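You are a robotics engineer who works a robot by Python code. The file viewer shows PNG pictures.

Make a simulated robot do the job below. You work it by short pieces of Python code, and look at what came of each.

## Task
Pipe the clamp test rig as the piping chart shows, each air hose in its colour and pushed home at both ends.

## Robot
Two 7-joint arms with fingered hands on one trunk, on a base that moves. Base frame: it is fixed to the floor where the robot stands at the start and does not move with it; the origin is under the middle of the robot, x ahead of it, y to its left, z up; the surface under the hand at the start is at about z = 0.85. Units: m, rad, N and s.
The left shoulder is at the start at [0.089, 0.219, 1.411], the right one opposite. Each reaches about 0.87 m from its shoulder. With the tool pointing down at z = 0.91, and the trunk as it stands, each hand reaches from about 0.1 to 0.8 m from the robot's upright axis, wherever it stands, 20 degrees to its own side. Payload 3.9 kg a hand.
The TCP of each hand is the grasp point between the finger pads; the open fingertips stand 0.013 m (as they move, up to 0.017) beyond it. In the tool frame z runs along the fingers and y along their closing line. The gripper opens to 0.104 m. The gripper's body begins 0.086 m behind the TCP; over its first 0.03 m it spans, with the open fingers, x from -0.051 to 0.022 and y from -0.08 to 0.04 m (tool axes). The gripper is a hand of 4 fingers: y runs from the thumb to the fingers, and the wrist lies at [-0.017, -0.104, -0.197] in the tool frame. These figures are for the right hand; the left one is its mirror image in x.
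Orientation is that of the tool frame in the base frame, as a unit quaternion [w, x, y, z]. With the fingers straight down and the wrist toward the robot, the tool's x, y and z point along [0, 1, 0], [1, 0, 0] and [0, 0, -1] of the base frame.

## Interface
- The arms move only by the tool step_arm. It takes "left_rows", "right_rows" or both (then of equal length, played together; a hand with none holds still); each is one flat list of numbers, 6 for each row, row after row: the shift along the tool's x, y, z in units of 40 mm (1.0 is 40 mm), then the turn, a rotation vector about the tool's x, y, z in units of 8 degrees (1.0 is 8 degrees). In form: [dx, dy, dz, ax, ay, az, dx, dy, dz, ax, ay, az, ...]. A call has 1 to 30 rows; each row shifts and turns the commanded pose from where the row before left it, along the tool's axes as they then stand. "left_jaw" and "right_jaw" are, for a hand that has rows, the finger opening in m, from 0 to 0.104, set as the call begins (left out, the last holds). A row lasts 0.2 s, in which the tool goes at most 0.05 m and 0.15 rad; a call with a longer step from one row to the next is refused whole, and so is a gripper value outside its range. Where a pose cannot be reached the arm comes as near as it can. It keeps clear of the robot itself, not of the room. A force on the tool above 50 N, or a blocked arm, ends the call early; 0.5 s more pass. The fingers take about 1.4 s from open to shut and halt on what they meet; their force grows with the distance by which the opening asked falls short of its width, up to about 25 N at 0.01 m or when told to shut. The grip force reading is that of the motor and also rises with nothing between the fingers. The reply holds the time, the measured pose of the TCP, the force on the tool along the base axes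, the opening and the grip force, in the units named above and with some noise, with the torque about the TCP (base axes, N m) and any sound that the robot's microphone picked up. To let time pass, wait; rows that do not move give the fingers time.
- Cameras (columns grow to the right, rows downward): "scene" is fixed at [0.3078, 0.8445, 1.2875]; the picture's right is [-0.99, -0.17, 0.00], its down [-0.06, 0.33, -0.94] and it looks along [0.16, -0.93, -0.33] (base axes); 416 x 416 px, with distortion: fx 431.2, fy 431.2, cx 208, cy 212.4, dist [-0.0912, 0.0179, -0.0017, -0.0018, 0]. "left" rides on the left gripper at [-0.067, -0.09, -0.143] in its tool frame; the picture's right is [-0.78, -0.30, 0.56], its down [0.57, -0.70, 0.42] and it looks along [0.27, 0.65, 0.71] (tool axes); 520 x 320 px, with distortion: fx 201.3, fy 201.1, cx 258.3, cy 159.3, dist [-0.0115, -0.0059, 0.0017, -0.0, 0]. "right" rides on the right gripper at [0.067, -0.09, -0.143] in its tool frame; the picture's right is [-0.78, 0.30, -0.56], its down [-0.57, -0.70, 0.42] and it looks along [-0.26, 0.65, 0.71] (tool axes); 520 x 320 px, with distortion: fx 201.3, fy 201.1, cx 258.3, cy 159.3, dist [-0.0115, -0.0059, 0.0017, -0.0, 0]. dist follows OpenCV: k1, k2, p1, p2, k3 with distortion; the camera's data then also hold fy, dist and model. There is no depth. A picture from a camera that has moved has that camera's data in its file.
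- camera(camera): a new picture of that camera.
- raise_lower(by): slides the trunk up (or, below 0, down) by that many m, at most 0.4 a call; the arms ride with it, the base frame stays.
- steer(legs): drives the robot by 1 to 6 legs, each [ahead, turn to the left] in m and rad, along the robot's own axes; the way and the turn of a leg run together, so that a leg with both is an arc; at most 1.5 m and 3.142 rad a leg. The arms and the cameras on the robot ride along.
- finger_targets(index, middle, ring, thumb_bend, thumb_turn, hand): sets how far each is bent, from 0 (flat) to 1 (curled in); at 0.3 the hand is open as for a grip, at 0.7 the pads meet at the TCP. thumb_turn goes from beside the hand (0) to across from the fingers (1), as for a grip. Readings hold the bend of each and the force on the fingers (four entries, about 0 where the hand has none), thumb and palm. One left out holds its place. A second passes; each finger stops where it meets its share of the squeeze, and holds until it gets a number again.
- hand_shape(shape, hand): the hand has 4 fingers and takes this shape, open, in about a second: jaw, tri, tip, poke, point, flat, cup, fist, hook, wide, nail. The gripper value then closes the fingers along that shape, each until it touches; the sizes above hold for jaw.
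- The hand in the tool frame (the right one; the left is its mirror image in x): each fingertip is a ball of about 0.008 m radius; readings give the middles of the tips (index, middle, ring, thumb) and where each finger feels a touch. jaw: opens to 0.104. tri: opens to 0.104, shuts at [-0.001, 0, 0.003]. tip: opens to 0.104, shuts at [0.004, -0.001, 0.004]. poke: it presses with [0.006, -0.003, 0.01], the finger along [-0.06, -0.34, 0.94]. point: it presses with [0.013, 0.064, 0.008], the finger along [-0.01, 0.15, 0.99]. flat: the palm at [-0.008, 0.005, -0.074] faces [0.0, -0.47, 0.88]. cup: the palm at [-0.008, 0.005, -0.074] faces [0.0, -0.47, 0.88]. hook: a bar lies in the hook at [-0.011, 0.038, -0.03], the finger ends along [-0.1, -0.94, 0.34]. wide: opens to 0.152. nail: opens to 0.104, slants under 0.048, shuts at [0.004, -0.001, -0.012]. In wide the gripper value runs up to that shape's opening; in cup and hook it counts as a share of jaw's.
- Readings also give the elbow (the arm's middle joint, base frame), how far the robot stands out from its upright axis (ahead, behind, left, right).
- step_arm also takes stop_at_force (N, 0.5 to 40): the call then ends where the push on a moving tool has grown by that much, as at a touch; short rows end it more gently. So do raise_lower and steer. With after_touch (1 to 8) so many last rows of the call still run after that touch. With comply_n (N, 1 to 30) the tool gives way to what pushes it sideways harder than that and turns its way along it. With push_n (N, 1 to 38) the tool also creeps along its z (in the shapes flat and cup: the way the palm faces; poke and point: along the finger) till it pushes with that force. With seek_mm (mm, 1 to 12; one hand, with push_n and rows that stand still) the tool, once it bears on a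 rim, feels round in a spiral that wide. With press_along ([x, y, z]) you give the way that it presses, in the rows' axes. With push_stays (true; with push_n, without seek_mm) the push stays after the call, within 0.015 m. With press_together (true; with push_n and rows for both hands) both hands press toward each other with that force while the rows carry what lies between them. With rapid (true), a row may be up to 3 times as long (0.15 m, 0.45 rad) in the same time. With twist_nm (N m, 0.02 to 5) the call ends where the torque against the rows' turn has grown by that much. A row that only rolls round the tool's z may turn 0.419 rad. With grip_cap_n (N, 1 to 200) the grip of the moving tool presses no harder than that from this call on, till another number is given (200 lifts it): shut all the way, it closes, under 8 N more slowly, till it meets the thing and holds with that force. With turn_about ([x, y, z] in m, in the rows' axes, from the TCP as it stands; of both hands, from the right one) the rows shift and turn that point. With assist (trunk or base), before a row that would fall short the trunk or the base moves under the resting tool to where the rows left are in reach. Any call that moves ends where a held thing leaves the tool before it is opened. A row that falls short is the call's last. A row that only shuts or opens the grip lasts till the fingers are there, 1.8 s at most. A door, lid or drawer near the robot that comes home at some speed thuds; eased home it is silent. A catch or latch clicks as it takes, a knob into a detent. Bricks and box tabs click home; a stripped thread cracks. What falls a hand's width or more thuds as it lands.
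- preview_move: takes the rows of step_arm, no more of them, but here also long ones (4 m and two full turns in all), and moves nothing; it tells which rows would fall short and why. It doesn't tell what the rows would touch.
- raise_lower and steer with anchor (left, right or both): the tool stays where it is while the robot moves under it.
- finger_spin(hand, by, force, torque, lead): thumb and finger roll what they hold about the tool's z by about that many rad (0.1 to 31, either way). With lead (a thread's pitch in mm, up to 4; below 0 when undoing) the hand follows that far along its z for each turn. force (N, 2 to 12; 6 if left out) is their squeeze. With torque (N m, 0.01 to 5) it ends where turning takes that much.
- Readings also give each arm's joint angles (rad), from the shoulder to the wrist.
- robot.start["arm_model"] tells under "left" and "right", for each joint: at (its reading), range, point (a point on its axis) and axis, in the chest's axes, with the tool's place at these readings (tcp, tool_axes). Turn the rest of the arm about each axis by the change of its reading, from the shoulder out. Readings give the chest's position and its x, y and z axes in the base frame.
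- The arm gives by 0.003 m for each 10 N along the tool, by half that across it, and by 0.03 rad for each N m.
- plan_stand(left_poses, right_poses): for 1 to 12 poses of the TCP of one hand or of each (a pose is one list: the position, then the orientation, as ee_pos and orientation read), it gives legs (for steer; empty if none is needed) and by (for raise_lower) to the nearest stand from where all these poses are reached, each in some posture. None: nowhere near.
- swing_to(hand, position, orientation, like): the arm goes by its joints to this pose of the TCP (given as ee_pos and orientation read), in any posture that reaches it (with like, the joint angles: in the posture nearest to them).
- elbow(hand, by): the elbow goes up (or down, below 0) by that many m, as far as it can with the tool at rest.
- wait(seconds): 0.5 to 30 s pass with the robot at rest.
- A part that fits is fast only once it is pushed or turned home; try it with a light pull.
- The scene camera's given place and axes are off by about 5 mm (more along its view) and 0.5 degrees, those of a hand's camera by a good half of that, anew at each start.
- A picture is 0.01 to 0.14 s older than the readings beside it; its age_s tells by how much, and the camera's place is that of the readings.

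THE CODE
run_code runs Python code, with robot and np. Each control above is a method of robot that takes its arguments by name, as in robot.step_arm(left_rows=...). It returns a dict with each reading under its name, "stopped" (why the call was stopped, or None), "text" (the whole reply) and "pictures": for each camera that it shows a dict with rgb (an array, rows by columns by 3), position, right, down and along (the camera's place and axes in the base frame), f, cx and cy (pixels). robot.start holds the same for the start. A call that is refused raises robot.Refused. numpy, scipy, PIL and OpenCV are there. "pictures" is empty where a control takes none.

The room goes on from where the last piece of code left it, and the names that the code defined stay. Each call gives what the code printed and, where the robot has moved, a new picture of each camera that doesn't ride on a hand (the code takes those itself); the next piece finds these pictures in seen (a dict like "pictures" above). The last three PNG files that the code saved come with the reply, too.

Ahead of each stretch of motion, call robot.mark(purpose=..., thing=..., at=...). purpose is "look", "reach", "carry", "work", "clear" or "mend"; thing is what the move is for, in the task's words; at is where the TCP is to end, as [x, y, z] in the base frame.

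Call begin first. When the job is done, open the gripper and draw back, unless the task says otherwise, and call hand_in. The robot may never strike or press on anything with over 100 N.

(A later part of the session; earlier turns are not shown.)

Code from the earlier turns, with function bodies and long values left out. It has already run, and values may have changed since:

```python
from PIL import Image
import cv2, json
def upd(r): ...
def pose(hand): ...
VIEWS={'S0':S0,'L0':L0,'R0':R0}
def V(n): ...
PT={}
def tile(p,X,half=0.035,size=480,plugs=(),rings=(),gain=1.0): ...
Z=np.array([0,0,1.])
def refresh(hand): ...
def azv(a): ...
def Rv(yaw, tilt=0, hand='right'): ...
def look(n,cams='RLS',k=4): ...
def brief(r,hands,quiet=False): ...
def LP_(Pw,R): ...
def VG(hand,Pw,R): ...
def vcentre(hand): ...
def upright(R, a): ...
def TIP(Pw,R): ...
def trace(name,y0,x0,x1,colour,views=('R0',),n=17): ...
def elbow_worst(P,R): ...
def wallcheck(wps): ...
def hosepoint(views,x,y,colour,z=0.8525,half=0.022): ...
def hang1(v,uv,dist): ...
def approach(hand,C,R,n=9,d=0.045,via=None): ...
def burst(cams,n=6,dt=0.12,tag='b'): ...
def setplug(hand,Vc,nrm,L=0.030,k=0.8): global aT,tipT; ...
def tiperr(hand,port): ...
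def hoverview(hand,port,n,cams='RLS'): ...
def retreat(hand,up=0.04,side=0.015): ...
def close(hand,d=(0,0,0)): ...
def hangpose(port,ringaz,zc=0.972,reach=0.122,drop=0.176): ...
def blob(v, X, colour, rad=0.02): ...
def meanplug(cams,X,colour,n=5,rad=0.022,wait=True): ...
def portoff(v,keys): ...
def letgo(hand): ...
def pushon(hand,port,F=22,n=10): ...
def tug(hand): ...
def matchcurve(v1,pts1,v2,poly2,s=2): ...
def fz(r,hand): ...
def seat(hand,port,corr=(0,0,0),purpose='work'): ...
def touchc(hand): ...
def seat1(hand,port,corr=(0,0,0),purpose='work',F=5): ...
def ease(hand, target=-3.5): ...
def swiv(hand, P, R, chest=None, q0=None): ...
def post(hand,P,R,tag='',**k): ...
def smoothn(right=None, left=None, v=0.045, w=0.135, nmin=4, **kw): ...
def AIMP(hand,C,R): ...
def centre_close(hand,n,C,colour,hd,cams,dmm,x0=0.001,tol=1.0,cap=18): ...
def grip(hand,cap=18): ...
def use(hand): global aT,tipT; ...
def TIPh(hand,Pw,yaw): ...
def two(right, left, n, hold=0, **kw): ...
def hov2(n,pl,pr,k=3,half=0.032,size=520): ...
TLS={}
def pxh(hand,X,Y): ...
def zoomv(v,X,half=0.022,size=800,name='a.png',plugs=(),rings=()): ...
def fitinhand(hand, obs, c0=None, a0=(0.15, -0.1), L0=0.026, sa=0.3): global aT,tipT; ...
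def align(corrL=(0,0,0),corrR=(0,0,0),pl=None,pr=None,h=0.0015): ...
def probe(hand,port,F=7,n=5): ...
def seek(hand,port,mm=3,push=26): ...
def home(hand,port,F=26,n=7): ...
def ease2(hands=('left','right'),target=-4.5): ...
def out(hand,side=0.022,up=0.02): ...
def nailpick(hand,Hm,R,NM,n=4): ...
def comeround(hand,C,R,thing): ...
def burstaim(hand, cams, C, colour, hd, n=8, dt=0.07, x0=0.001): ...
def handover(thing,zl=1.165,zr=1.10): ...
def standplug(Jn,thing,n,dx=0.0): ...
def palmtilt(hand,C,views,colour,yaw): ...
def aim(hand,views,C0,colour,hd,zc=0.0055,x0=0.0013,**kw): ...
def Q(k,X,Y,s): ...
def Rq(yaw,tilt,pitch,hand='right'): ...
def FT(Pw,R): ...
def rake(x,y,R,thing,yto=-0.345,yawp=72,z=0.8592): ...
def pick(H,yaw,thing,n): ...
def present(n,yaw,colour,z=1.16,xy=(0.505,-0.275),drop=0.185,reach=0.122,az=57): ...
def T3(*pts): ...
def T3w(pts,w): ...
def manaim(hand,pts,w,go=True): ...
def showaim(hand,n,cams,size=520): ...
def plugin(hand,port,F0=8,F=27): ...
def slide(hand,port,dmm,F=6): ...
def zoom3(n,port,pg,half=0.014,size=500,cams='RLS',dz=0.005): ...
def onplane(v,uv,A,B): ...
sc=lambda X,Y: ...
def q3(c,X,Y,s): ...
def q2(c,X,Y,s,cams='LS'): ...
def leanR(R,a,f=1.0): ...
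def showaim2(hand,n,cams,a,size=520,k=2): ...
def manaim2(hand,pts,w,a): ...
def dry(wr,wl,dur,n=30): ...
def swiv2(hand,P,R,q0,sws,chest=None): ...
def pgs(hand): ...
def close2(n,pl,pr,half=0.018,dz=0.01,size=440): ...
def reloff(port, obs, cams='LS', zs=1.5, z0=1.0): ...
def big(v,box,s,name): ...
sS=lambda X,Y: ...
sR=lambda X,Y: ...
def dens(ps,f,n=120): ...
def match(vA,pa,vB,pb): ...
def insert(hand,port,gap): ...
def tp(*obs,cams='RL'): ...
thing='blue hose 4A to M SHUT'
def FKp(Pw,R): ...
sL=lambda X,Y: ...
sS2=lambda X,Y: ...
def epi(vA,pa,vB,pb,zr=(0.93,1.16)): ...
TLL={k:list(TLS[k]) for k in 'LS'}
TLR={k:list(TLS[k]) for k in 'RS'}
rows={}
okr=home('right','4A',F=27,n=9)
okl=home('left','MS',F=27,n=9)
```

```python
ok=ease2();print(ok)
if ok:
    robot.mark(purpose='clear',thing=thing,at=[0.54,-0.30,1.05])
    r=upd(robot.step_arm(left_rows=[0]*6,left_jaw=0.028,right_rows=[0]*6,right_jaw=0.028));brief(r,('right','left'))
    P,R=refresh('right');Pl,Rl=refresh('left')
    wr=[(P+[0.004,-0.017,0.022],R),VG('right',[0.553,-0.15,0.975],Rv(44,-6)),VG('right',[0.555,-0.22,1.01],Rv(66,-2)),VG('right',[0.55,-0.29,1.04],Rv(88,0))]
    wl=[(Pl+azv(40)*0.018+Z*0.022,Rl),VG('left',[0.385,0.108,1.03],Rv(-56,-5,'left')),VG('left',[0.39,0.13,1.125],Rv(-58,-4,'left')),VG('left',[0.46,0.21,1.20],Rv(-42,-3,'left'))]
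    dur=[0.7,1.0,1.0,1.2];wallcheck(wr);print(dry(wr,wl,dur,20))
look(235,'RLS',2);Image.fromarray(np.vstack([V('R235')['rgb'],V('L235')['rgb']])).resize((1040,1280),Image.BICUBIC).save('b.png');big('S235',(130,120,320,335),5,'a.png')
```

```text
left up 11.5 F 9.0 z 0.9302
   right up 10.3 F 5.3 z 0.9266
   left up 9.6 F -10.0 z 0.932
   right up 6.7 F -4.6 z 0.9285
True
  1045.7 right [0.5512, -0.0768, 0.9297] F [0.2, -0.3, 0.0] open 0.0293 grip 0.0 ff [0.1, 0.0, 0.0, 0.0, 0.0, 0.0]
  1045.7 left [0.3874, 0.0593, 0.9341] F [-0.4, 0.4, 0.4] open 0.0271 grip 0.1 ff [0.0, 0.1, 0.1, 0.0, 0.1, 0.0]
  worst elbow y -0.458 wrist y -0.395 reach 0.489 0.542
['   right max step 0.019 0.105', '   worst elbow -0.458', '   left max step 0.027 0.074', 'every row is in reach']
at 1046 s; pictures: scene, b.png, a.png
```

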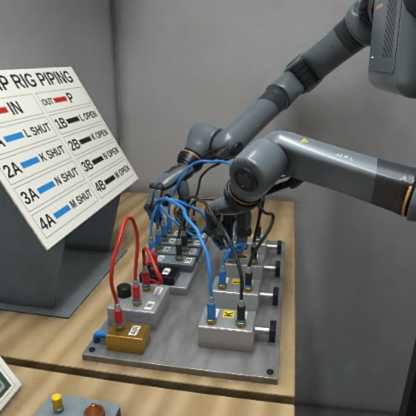

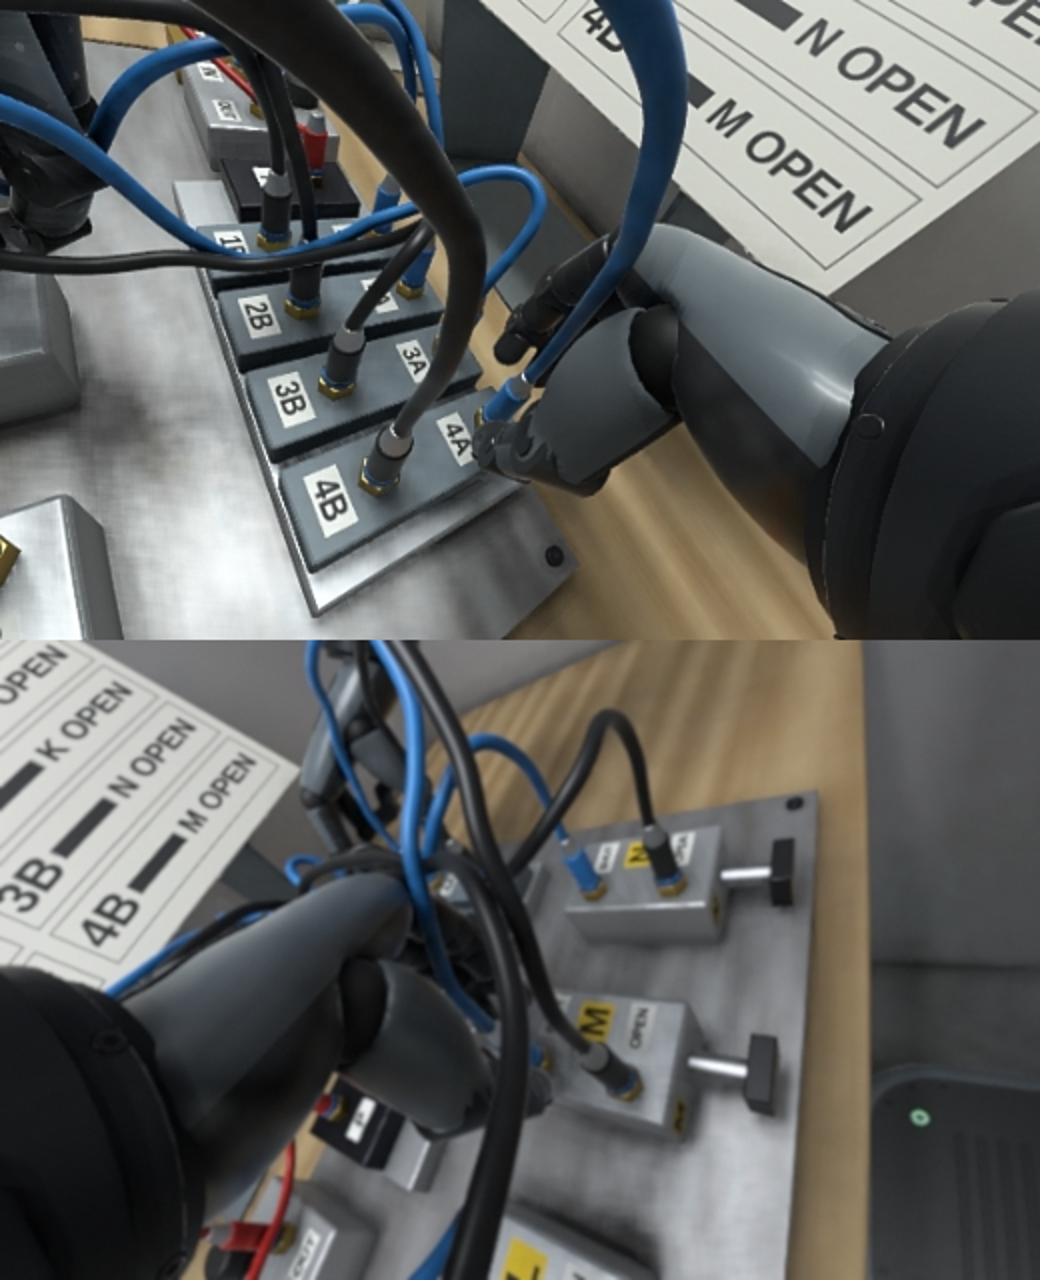

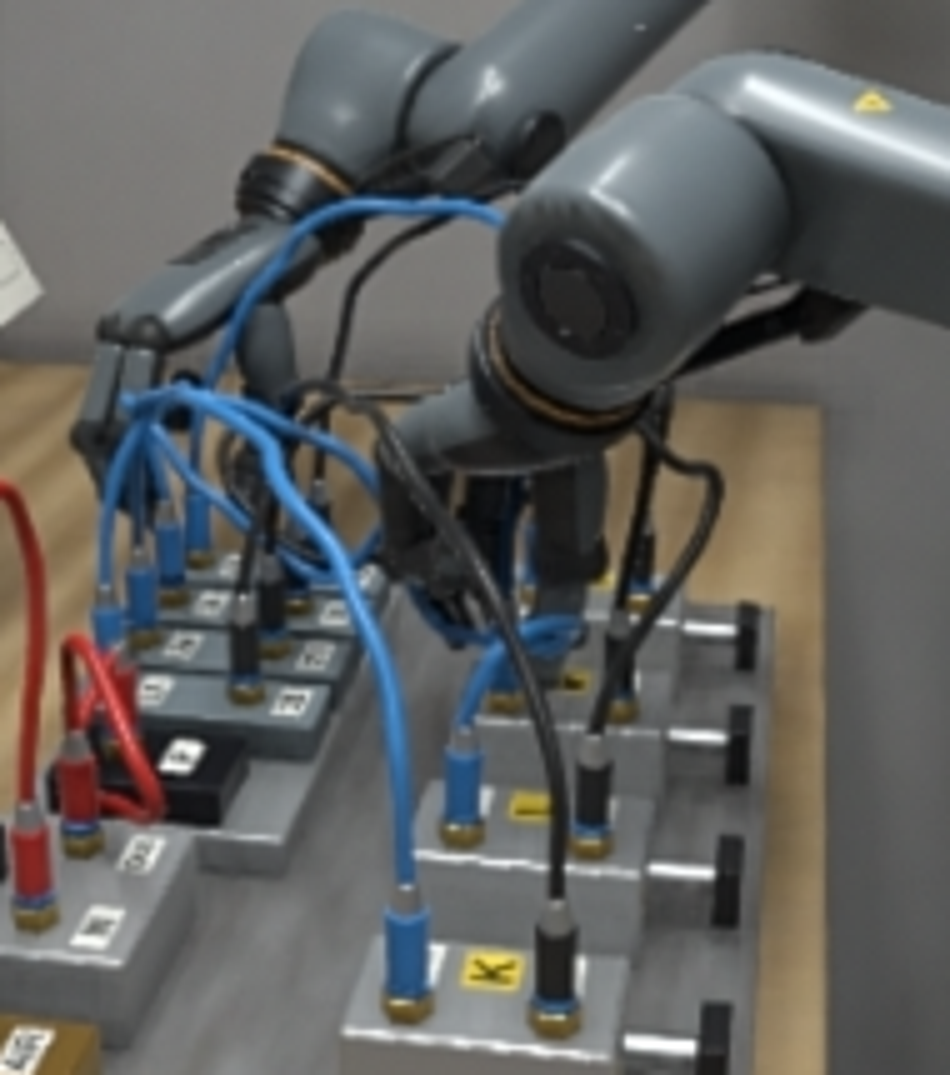

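```python
r=two(wr,wl,20,hold=2,dur=dur)
print(r['text'][:1500] if isinstance(r,dict) else r)
```

```text
right max step 0.019 0.105
   worst elbow -0.458
   left max step 0.027 0.074
   plug distance [0.21 0.22 0.27 0.33 0.4  0.47 0.53]
  ELBOW near wall 0.528
  1050.2 right [0.5492, -0.2904, 1.0435] F [0.6, -0.2, 0.6] open 0.0292 grip 0.1 ff [0.0, 0.0, 0.0, 0.0, 0.0, 0.0]
  1050.2 left [0.4599, 0.21, 1.2045] F [-0.2, -0.6, 0.2] open 0.0299 grip 0.0 ff [0.0, 0.1, 0.1, 0.0, 0.0, 0.0]
   err right [0.4 0.2 0.8]
   err left [2.7 1.1 2.2]
t: 1050.2
left_ee_pos: [0.4599, 0.21, 1.2045]
left_orientation: [0.01, 0.914, 0.404, -0.024]
left_force: [-0.2, -0.6, 0.2]
left_mean force: [0.03, -0.12, 0.08]
left_wrist_torque: [0.01, 0.03, -0.02]
left_opening: 0.0299
left_grasp_force: 0.0
left_shape: tri
left_bend: [0.59, 0.6, 0.95, 0.58, 1.0]
left_finger forces: [0.0, 0.1, 0.1, 0.0, 0.0, 0.0]
left_fingertips: [[-0.0089, 0.0213, 0.0041], [0.0107, 0.0221, 0.003], [0.0304, -0.0075, -0.0542], [0.0001, -0.0228, 0.0033]]
left_joint angles: [0.161, 0.6, 0.052, 2.395, 1.023, -1.735, -0.028]
left_elbow: [0.1455, 0.3853, 1.17]
right_ee_pos: [0.5492, -0.2904, 1.0435]
right_orientation: [-0.001, 0.018, 1.0, -0.001]
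right_force: [0.6, -0.2, 0.6]
right_mean force: [0.14, 0.29, -0.01]
right_wrist_torque: [0.02, -0.01, -0.03]
right_opening: 0.0292
right_grasp_force: 0.1
right_shape: tri
right_bend: [0.59, 0.6, 0.95, 0.59, 1.0]
right_finger forces: [0.0, 0.0, 0.0, 0.0, 0.0, 0.0]
right_fingertips: [[0.0086, 0.0229, 0.004], [-0.0119, 0.0218, 0.0037], [-0.03, -0.0068, -0.0535], [0.0003, -0.023, 0.0032]]
right_joint angles: [0.941, 1.262, -1.175, 1.52, 2.161, -1.051, -1.353]
right_elbow: [0.2441, -0.4608, 1.3775]
left joints allow a turn about the tool's z of: [3.491, -1.047]
right joints allow a turn about the tool's z of: [0.698, -2.094]
trunk travel left (down, up): [-0.854, 0.086]
robot x, y, heading: [0.0032, 0.0, 0.002]
stands out: [0.604, 0.235, 0.46, 0.528]
chest position: [-0.0001, -0.0003, 1.4017]
chest axes: [[1.0, 0.0, -0.0001], [
at 1050 s; pictures: scene
```

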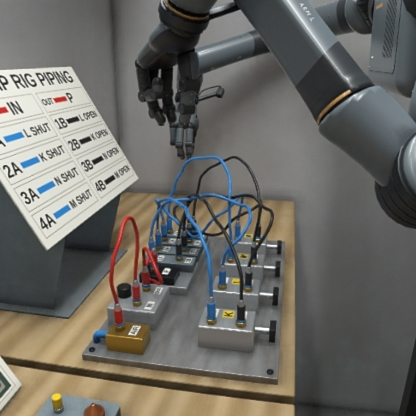

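```python
import inspect
look(236,'RLS',6)
big('S236',(70,140,300,390),5,'a.png')
big('L236',(0,0,520,320),3,'b.png')
big('R236',(0,0,520,320),3,'c.png')
```

```text
at 1050 s; pictures: a.png, b.png, c.png
```

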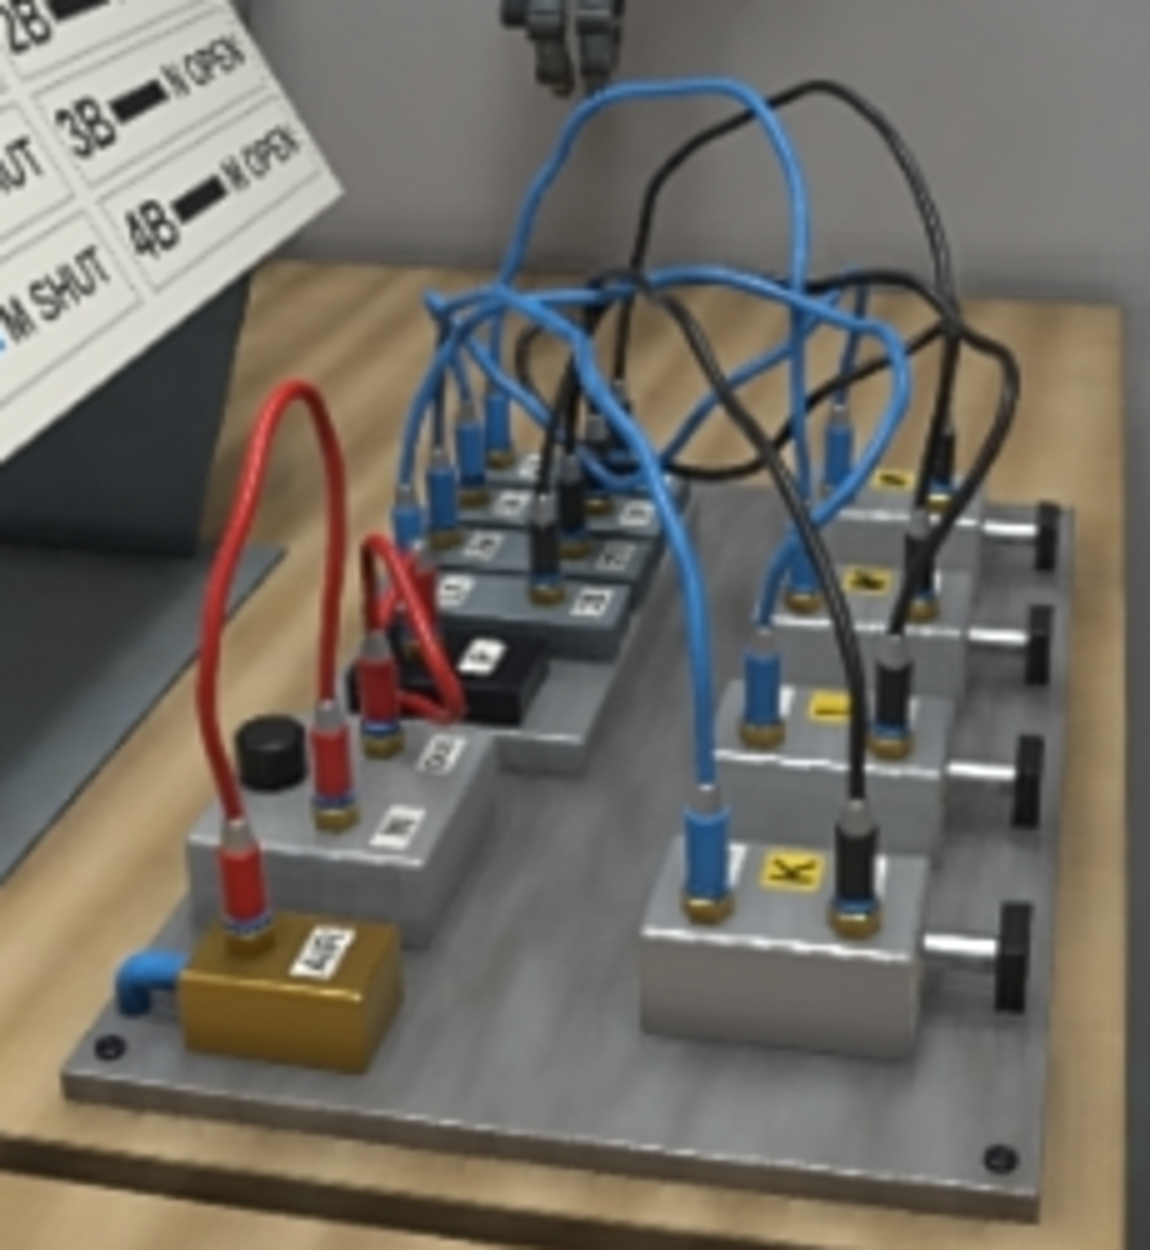

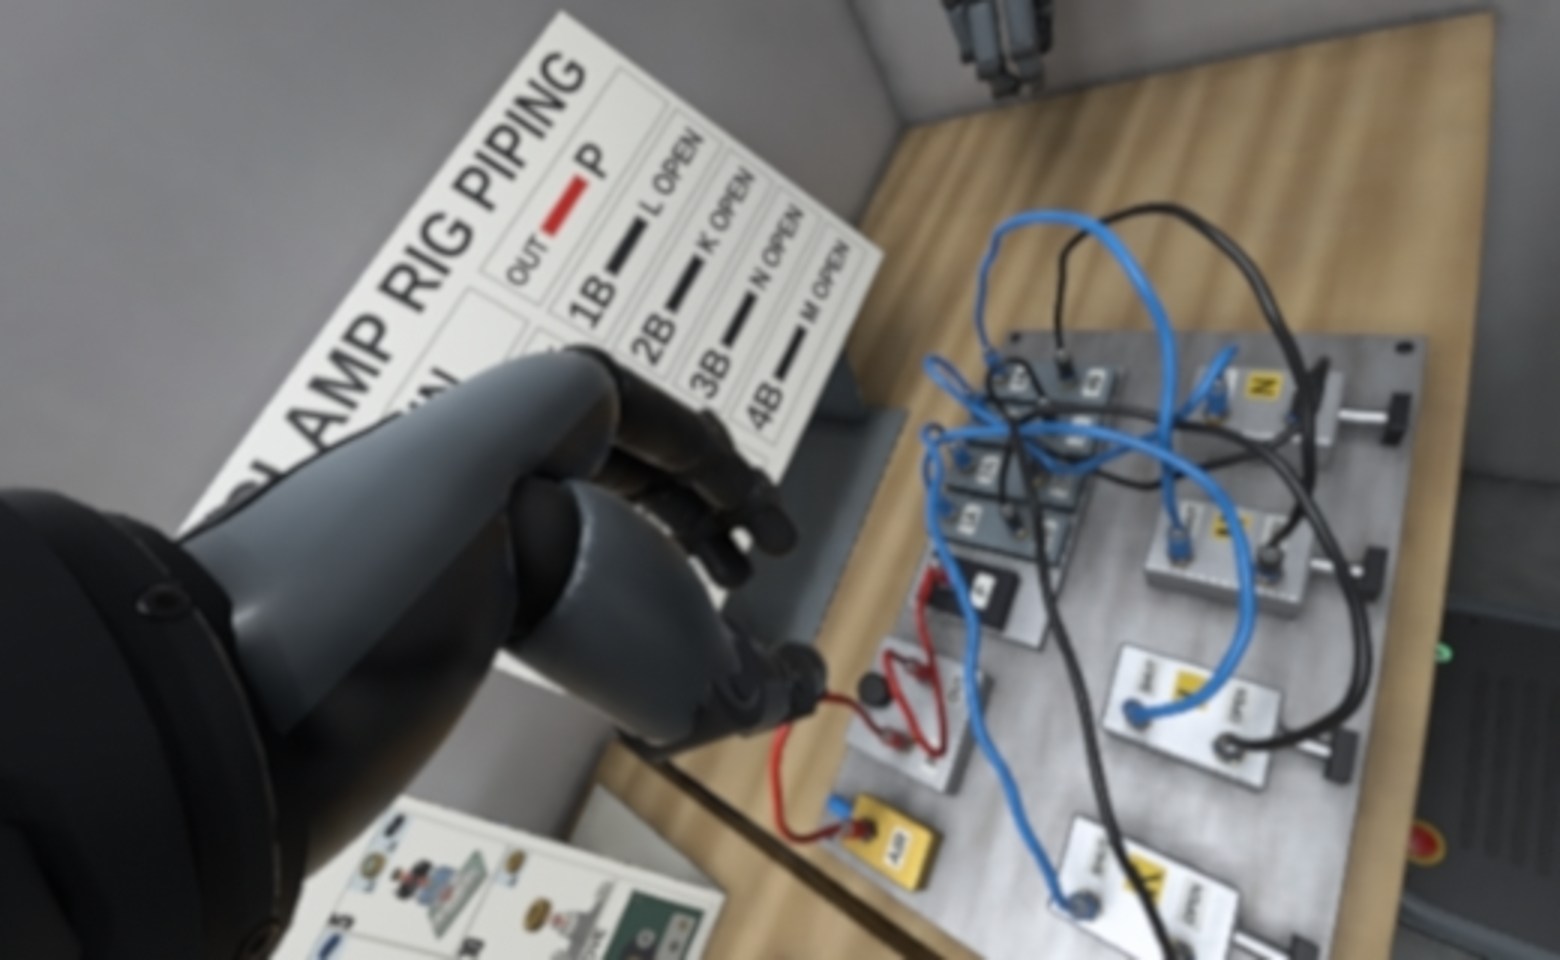

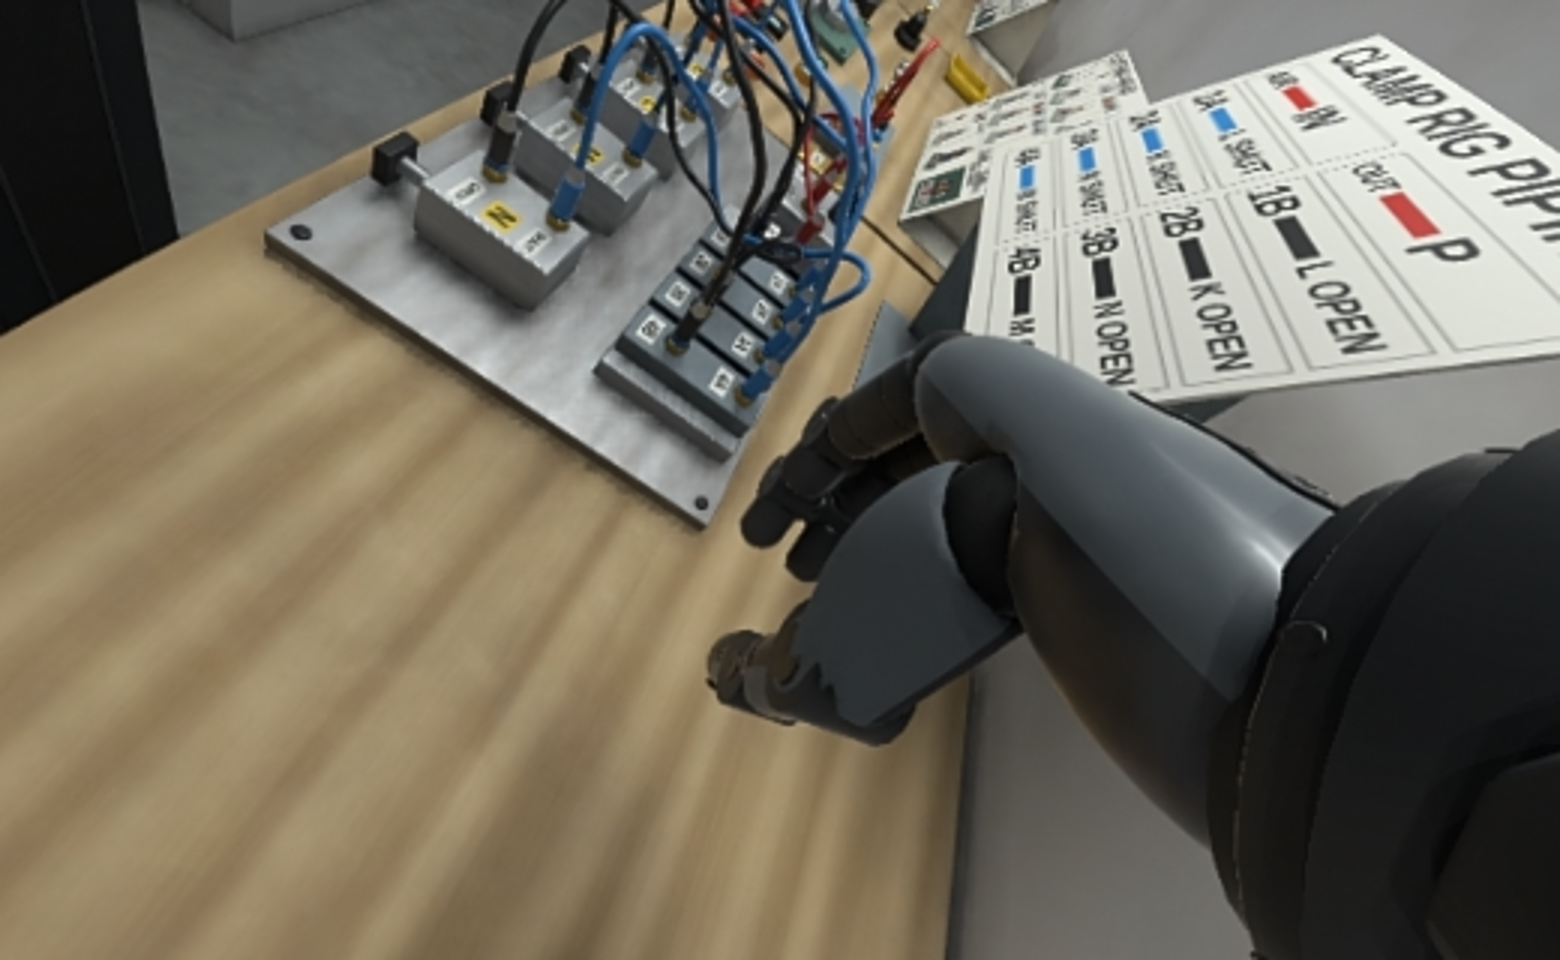

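```python
def portsheet(items,name,half=0.022,size=320,cols=5,overlay=True):
    ims=[]
    for v,pt in items:
        im,g=tile(V(v),PT[pt]+Z*0.012,half=half,size=size,plugs=[(PT[pt]+Z*0.0125,-Z)] if overlay else (),gain=1.25)
        im=np.ascontiguousarray(im); 
        if im.shape[0]!=size or im.shape[1]!=size: im=cv2.resize(im,(size,size))
        cv2.putText(im,v+' '+pt,(4,14),0,0.5,(255,255,0),1);ims.append(im)
    while len(ims)%cols: ims.append(np.zeros_like(ims[0]))
    Image.fromarray(np.vstack([np.hstack(ims[i:i+cols]) for i in range(0,len(ims),cols)])).save(name)
ports=['AIR','IN','OUT','P','1A','1B','2A','2B','3A','3B','4A','4B','KS','KO','LS','LO','MS','MO','NS','NO']
portsheet([('S236',p) for p in ports],'a.png')
portsheet([('S236',p) for p in ports],'b.png',overlay=False)
portsheet([('R236',p) for p in ['4A','4B','3A','3B','NS','NO','MS','MO','LS','LO']],'c.png')
```

```text
at 1050 s; pictures: a.png, b.png, c.png
```

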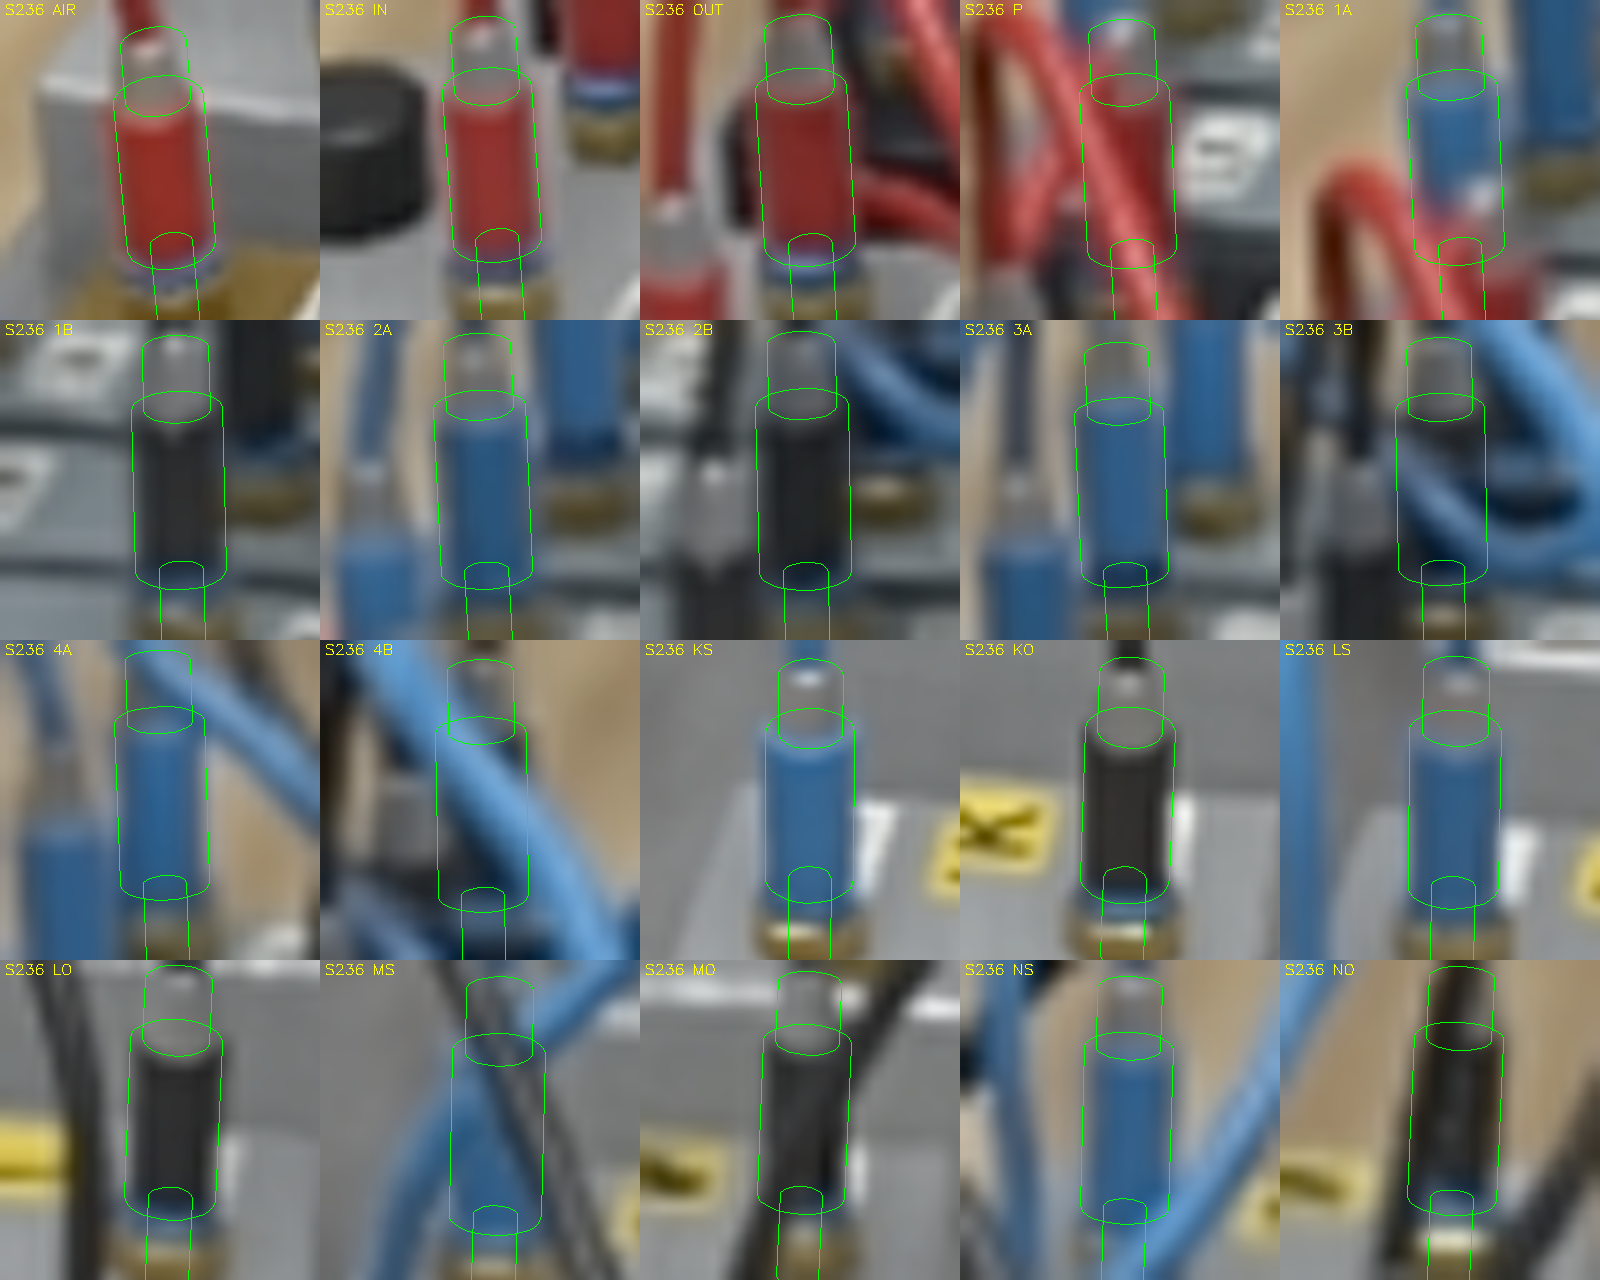

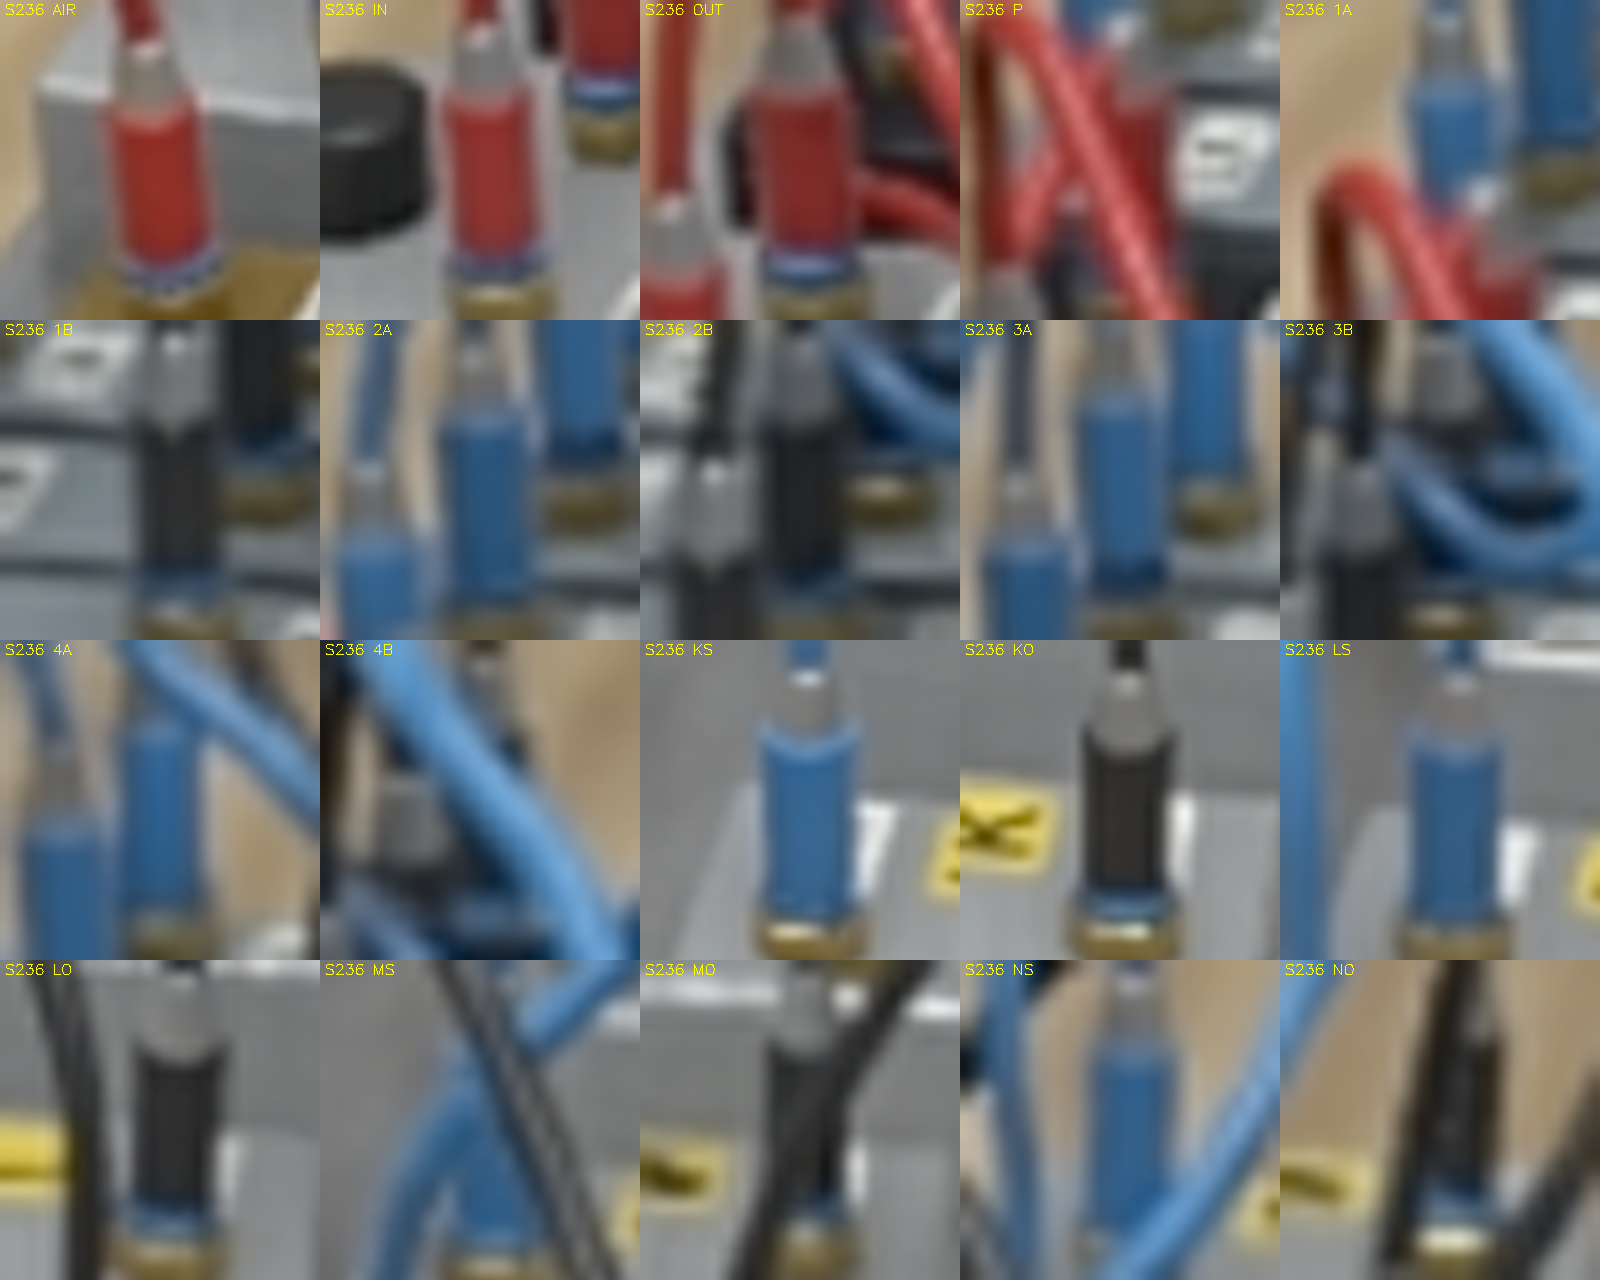

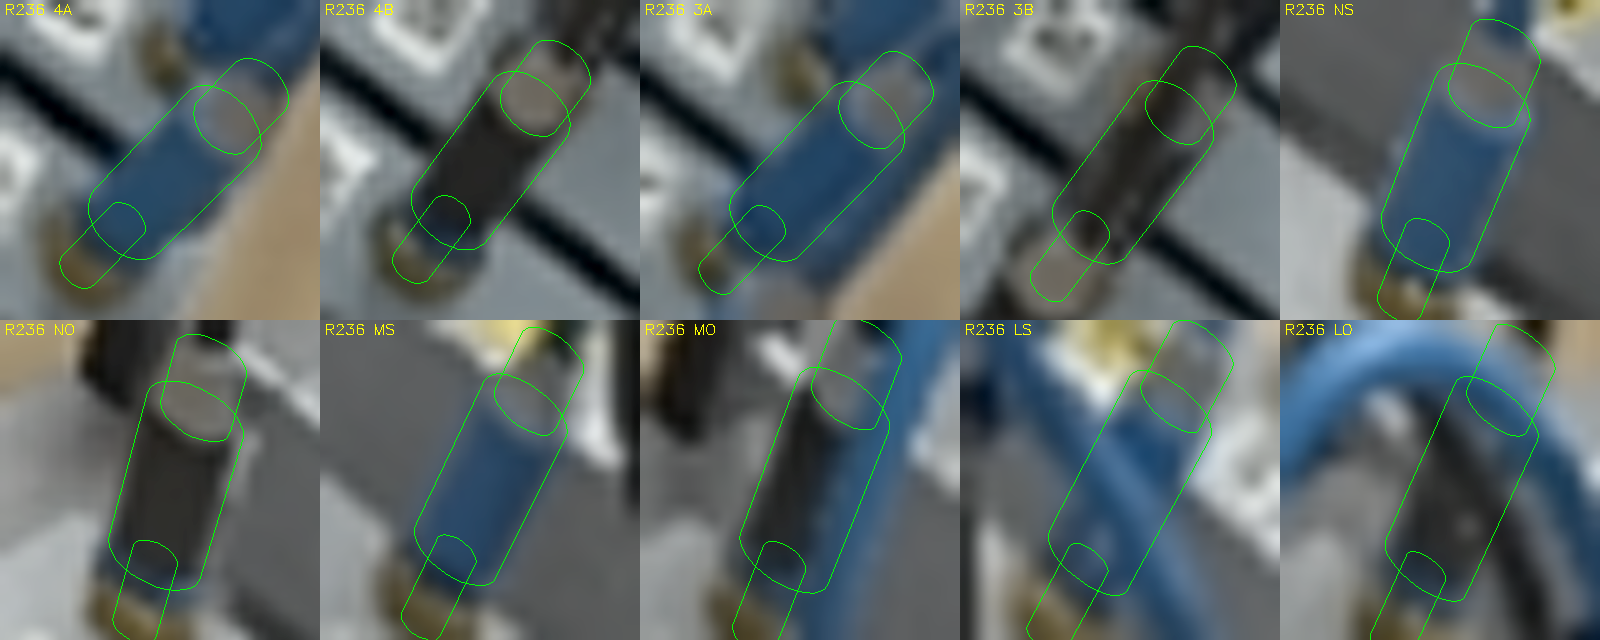

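```python
ks=[k for k in VIEWS if k.startswith('S') and k[1:].isdigit()]
ks=sorted(ks,key=lambda k:int(k[1:]))
sel=[k for k in ks if int(k[1:])>=161]
sel=sel[::2][:28]+['S235','S236']
portsheet([(k,'3A') for k in sel],'a.png',size=240,cols=8,overlay=False,half=0.024)
look(237,'SRL',24)
portsheet([('S237',p) for p in ['1A','2A','3A','4A','OUT','IN']]+[('R237',p) for p in ['2A','3A','4A']],'b.png',size=520,cols=3,overlay=False,half=0.03)
```

```text
at 1050 s; pictures: a.png, b.png
```

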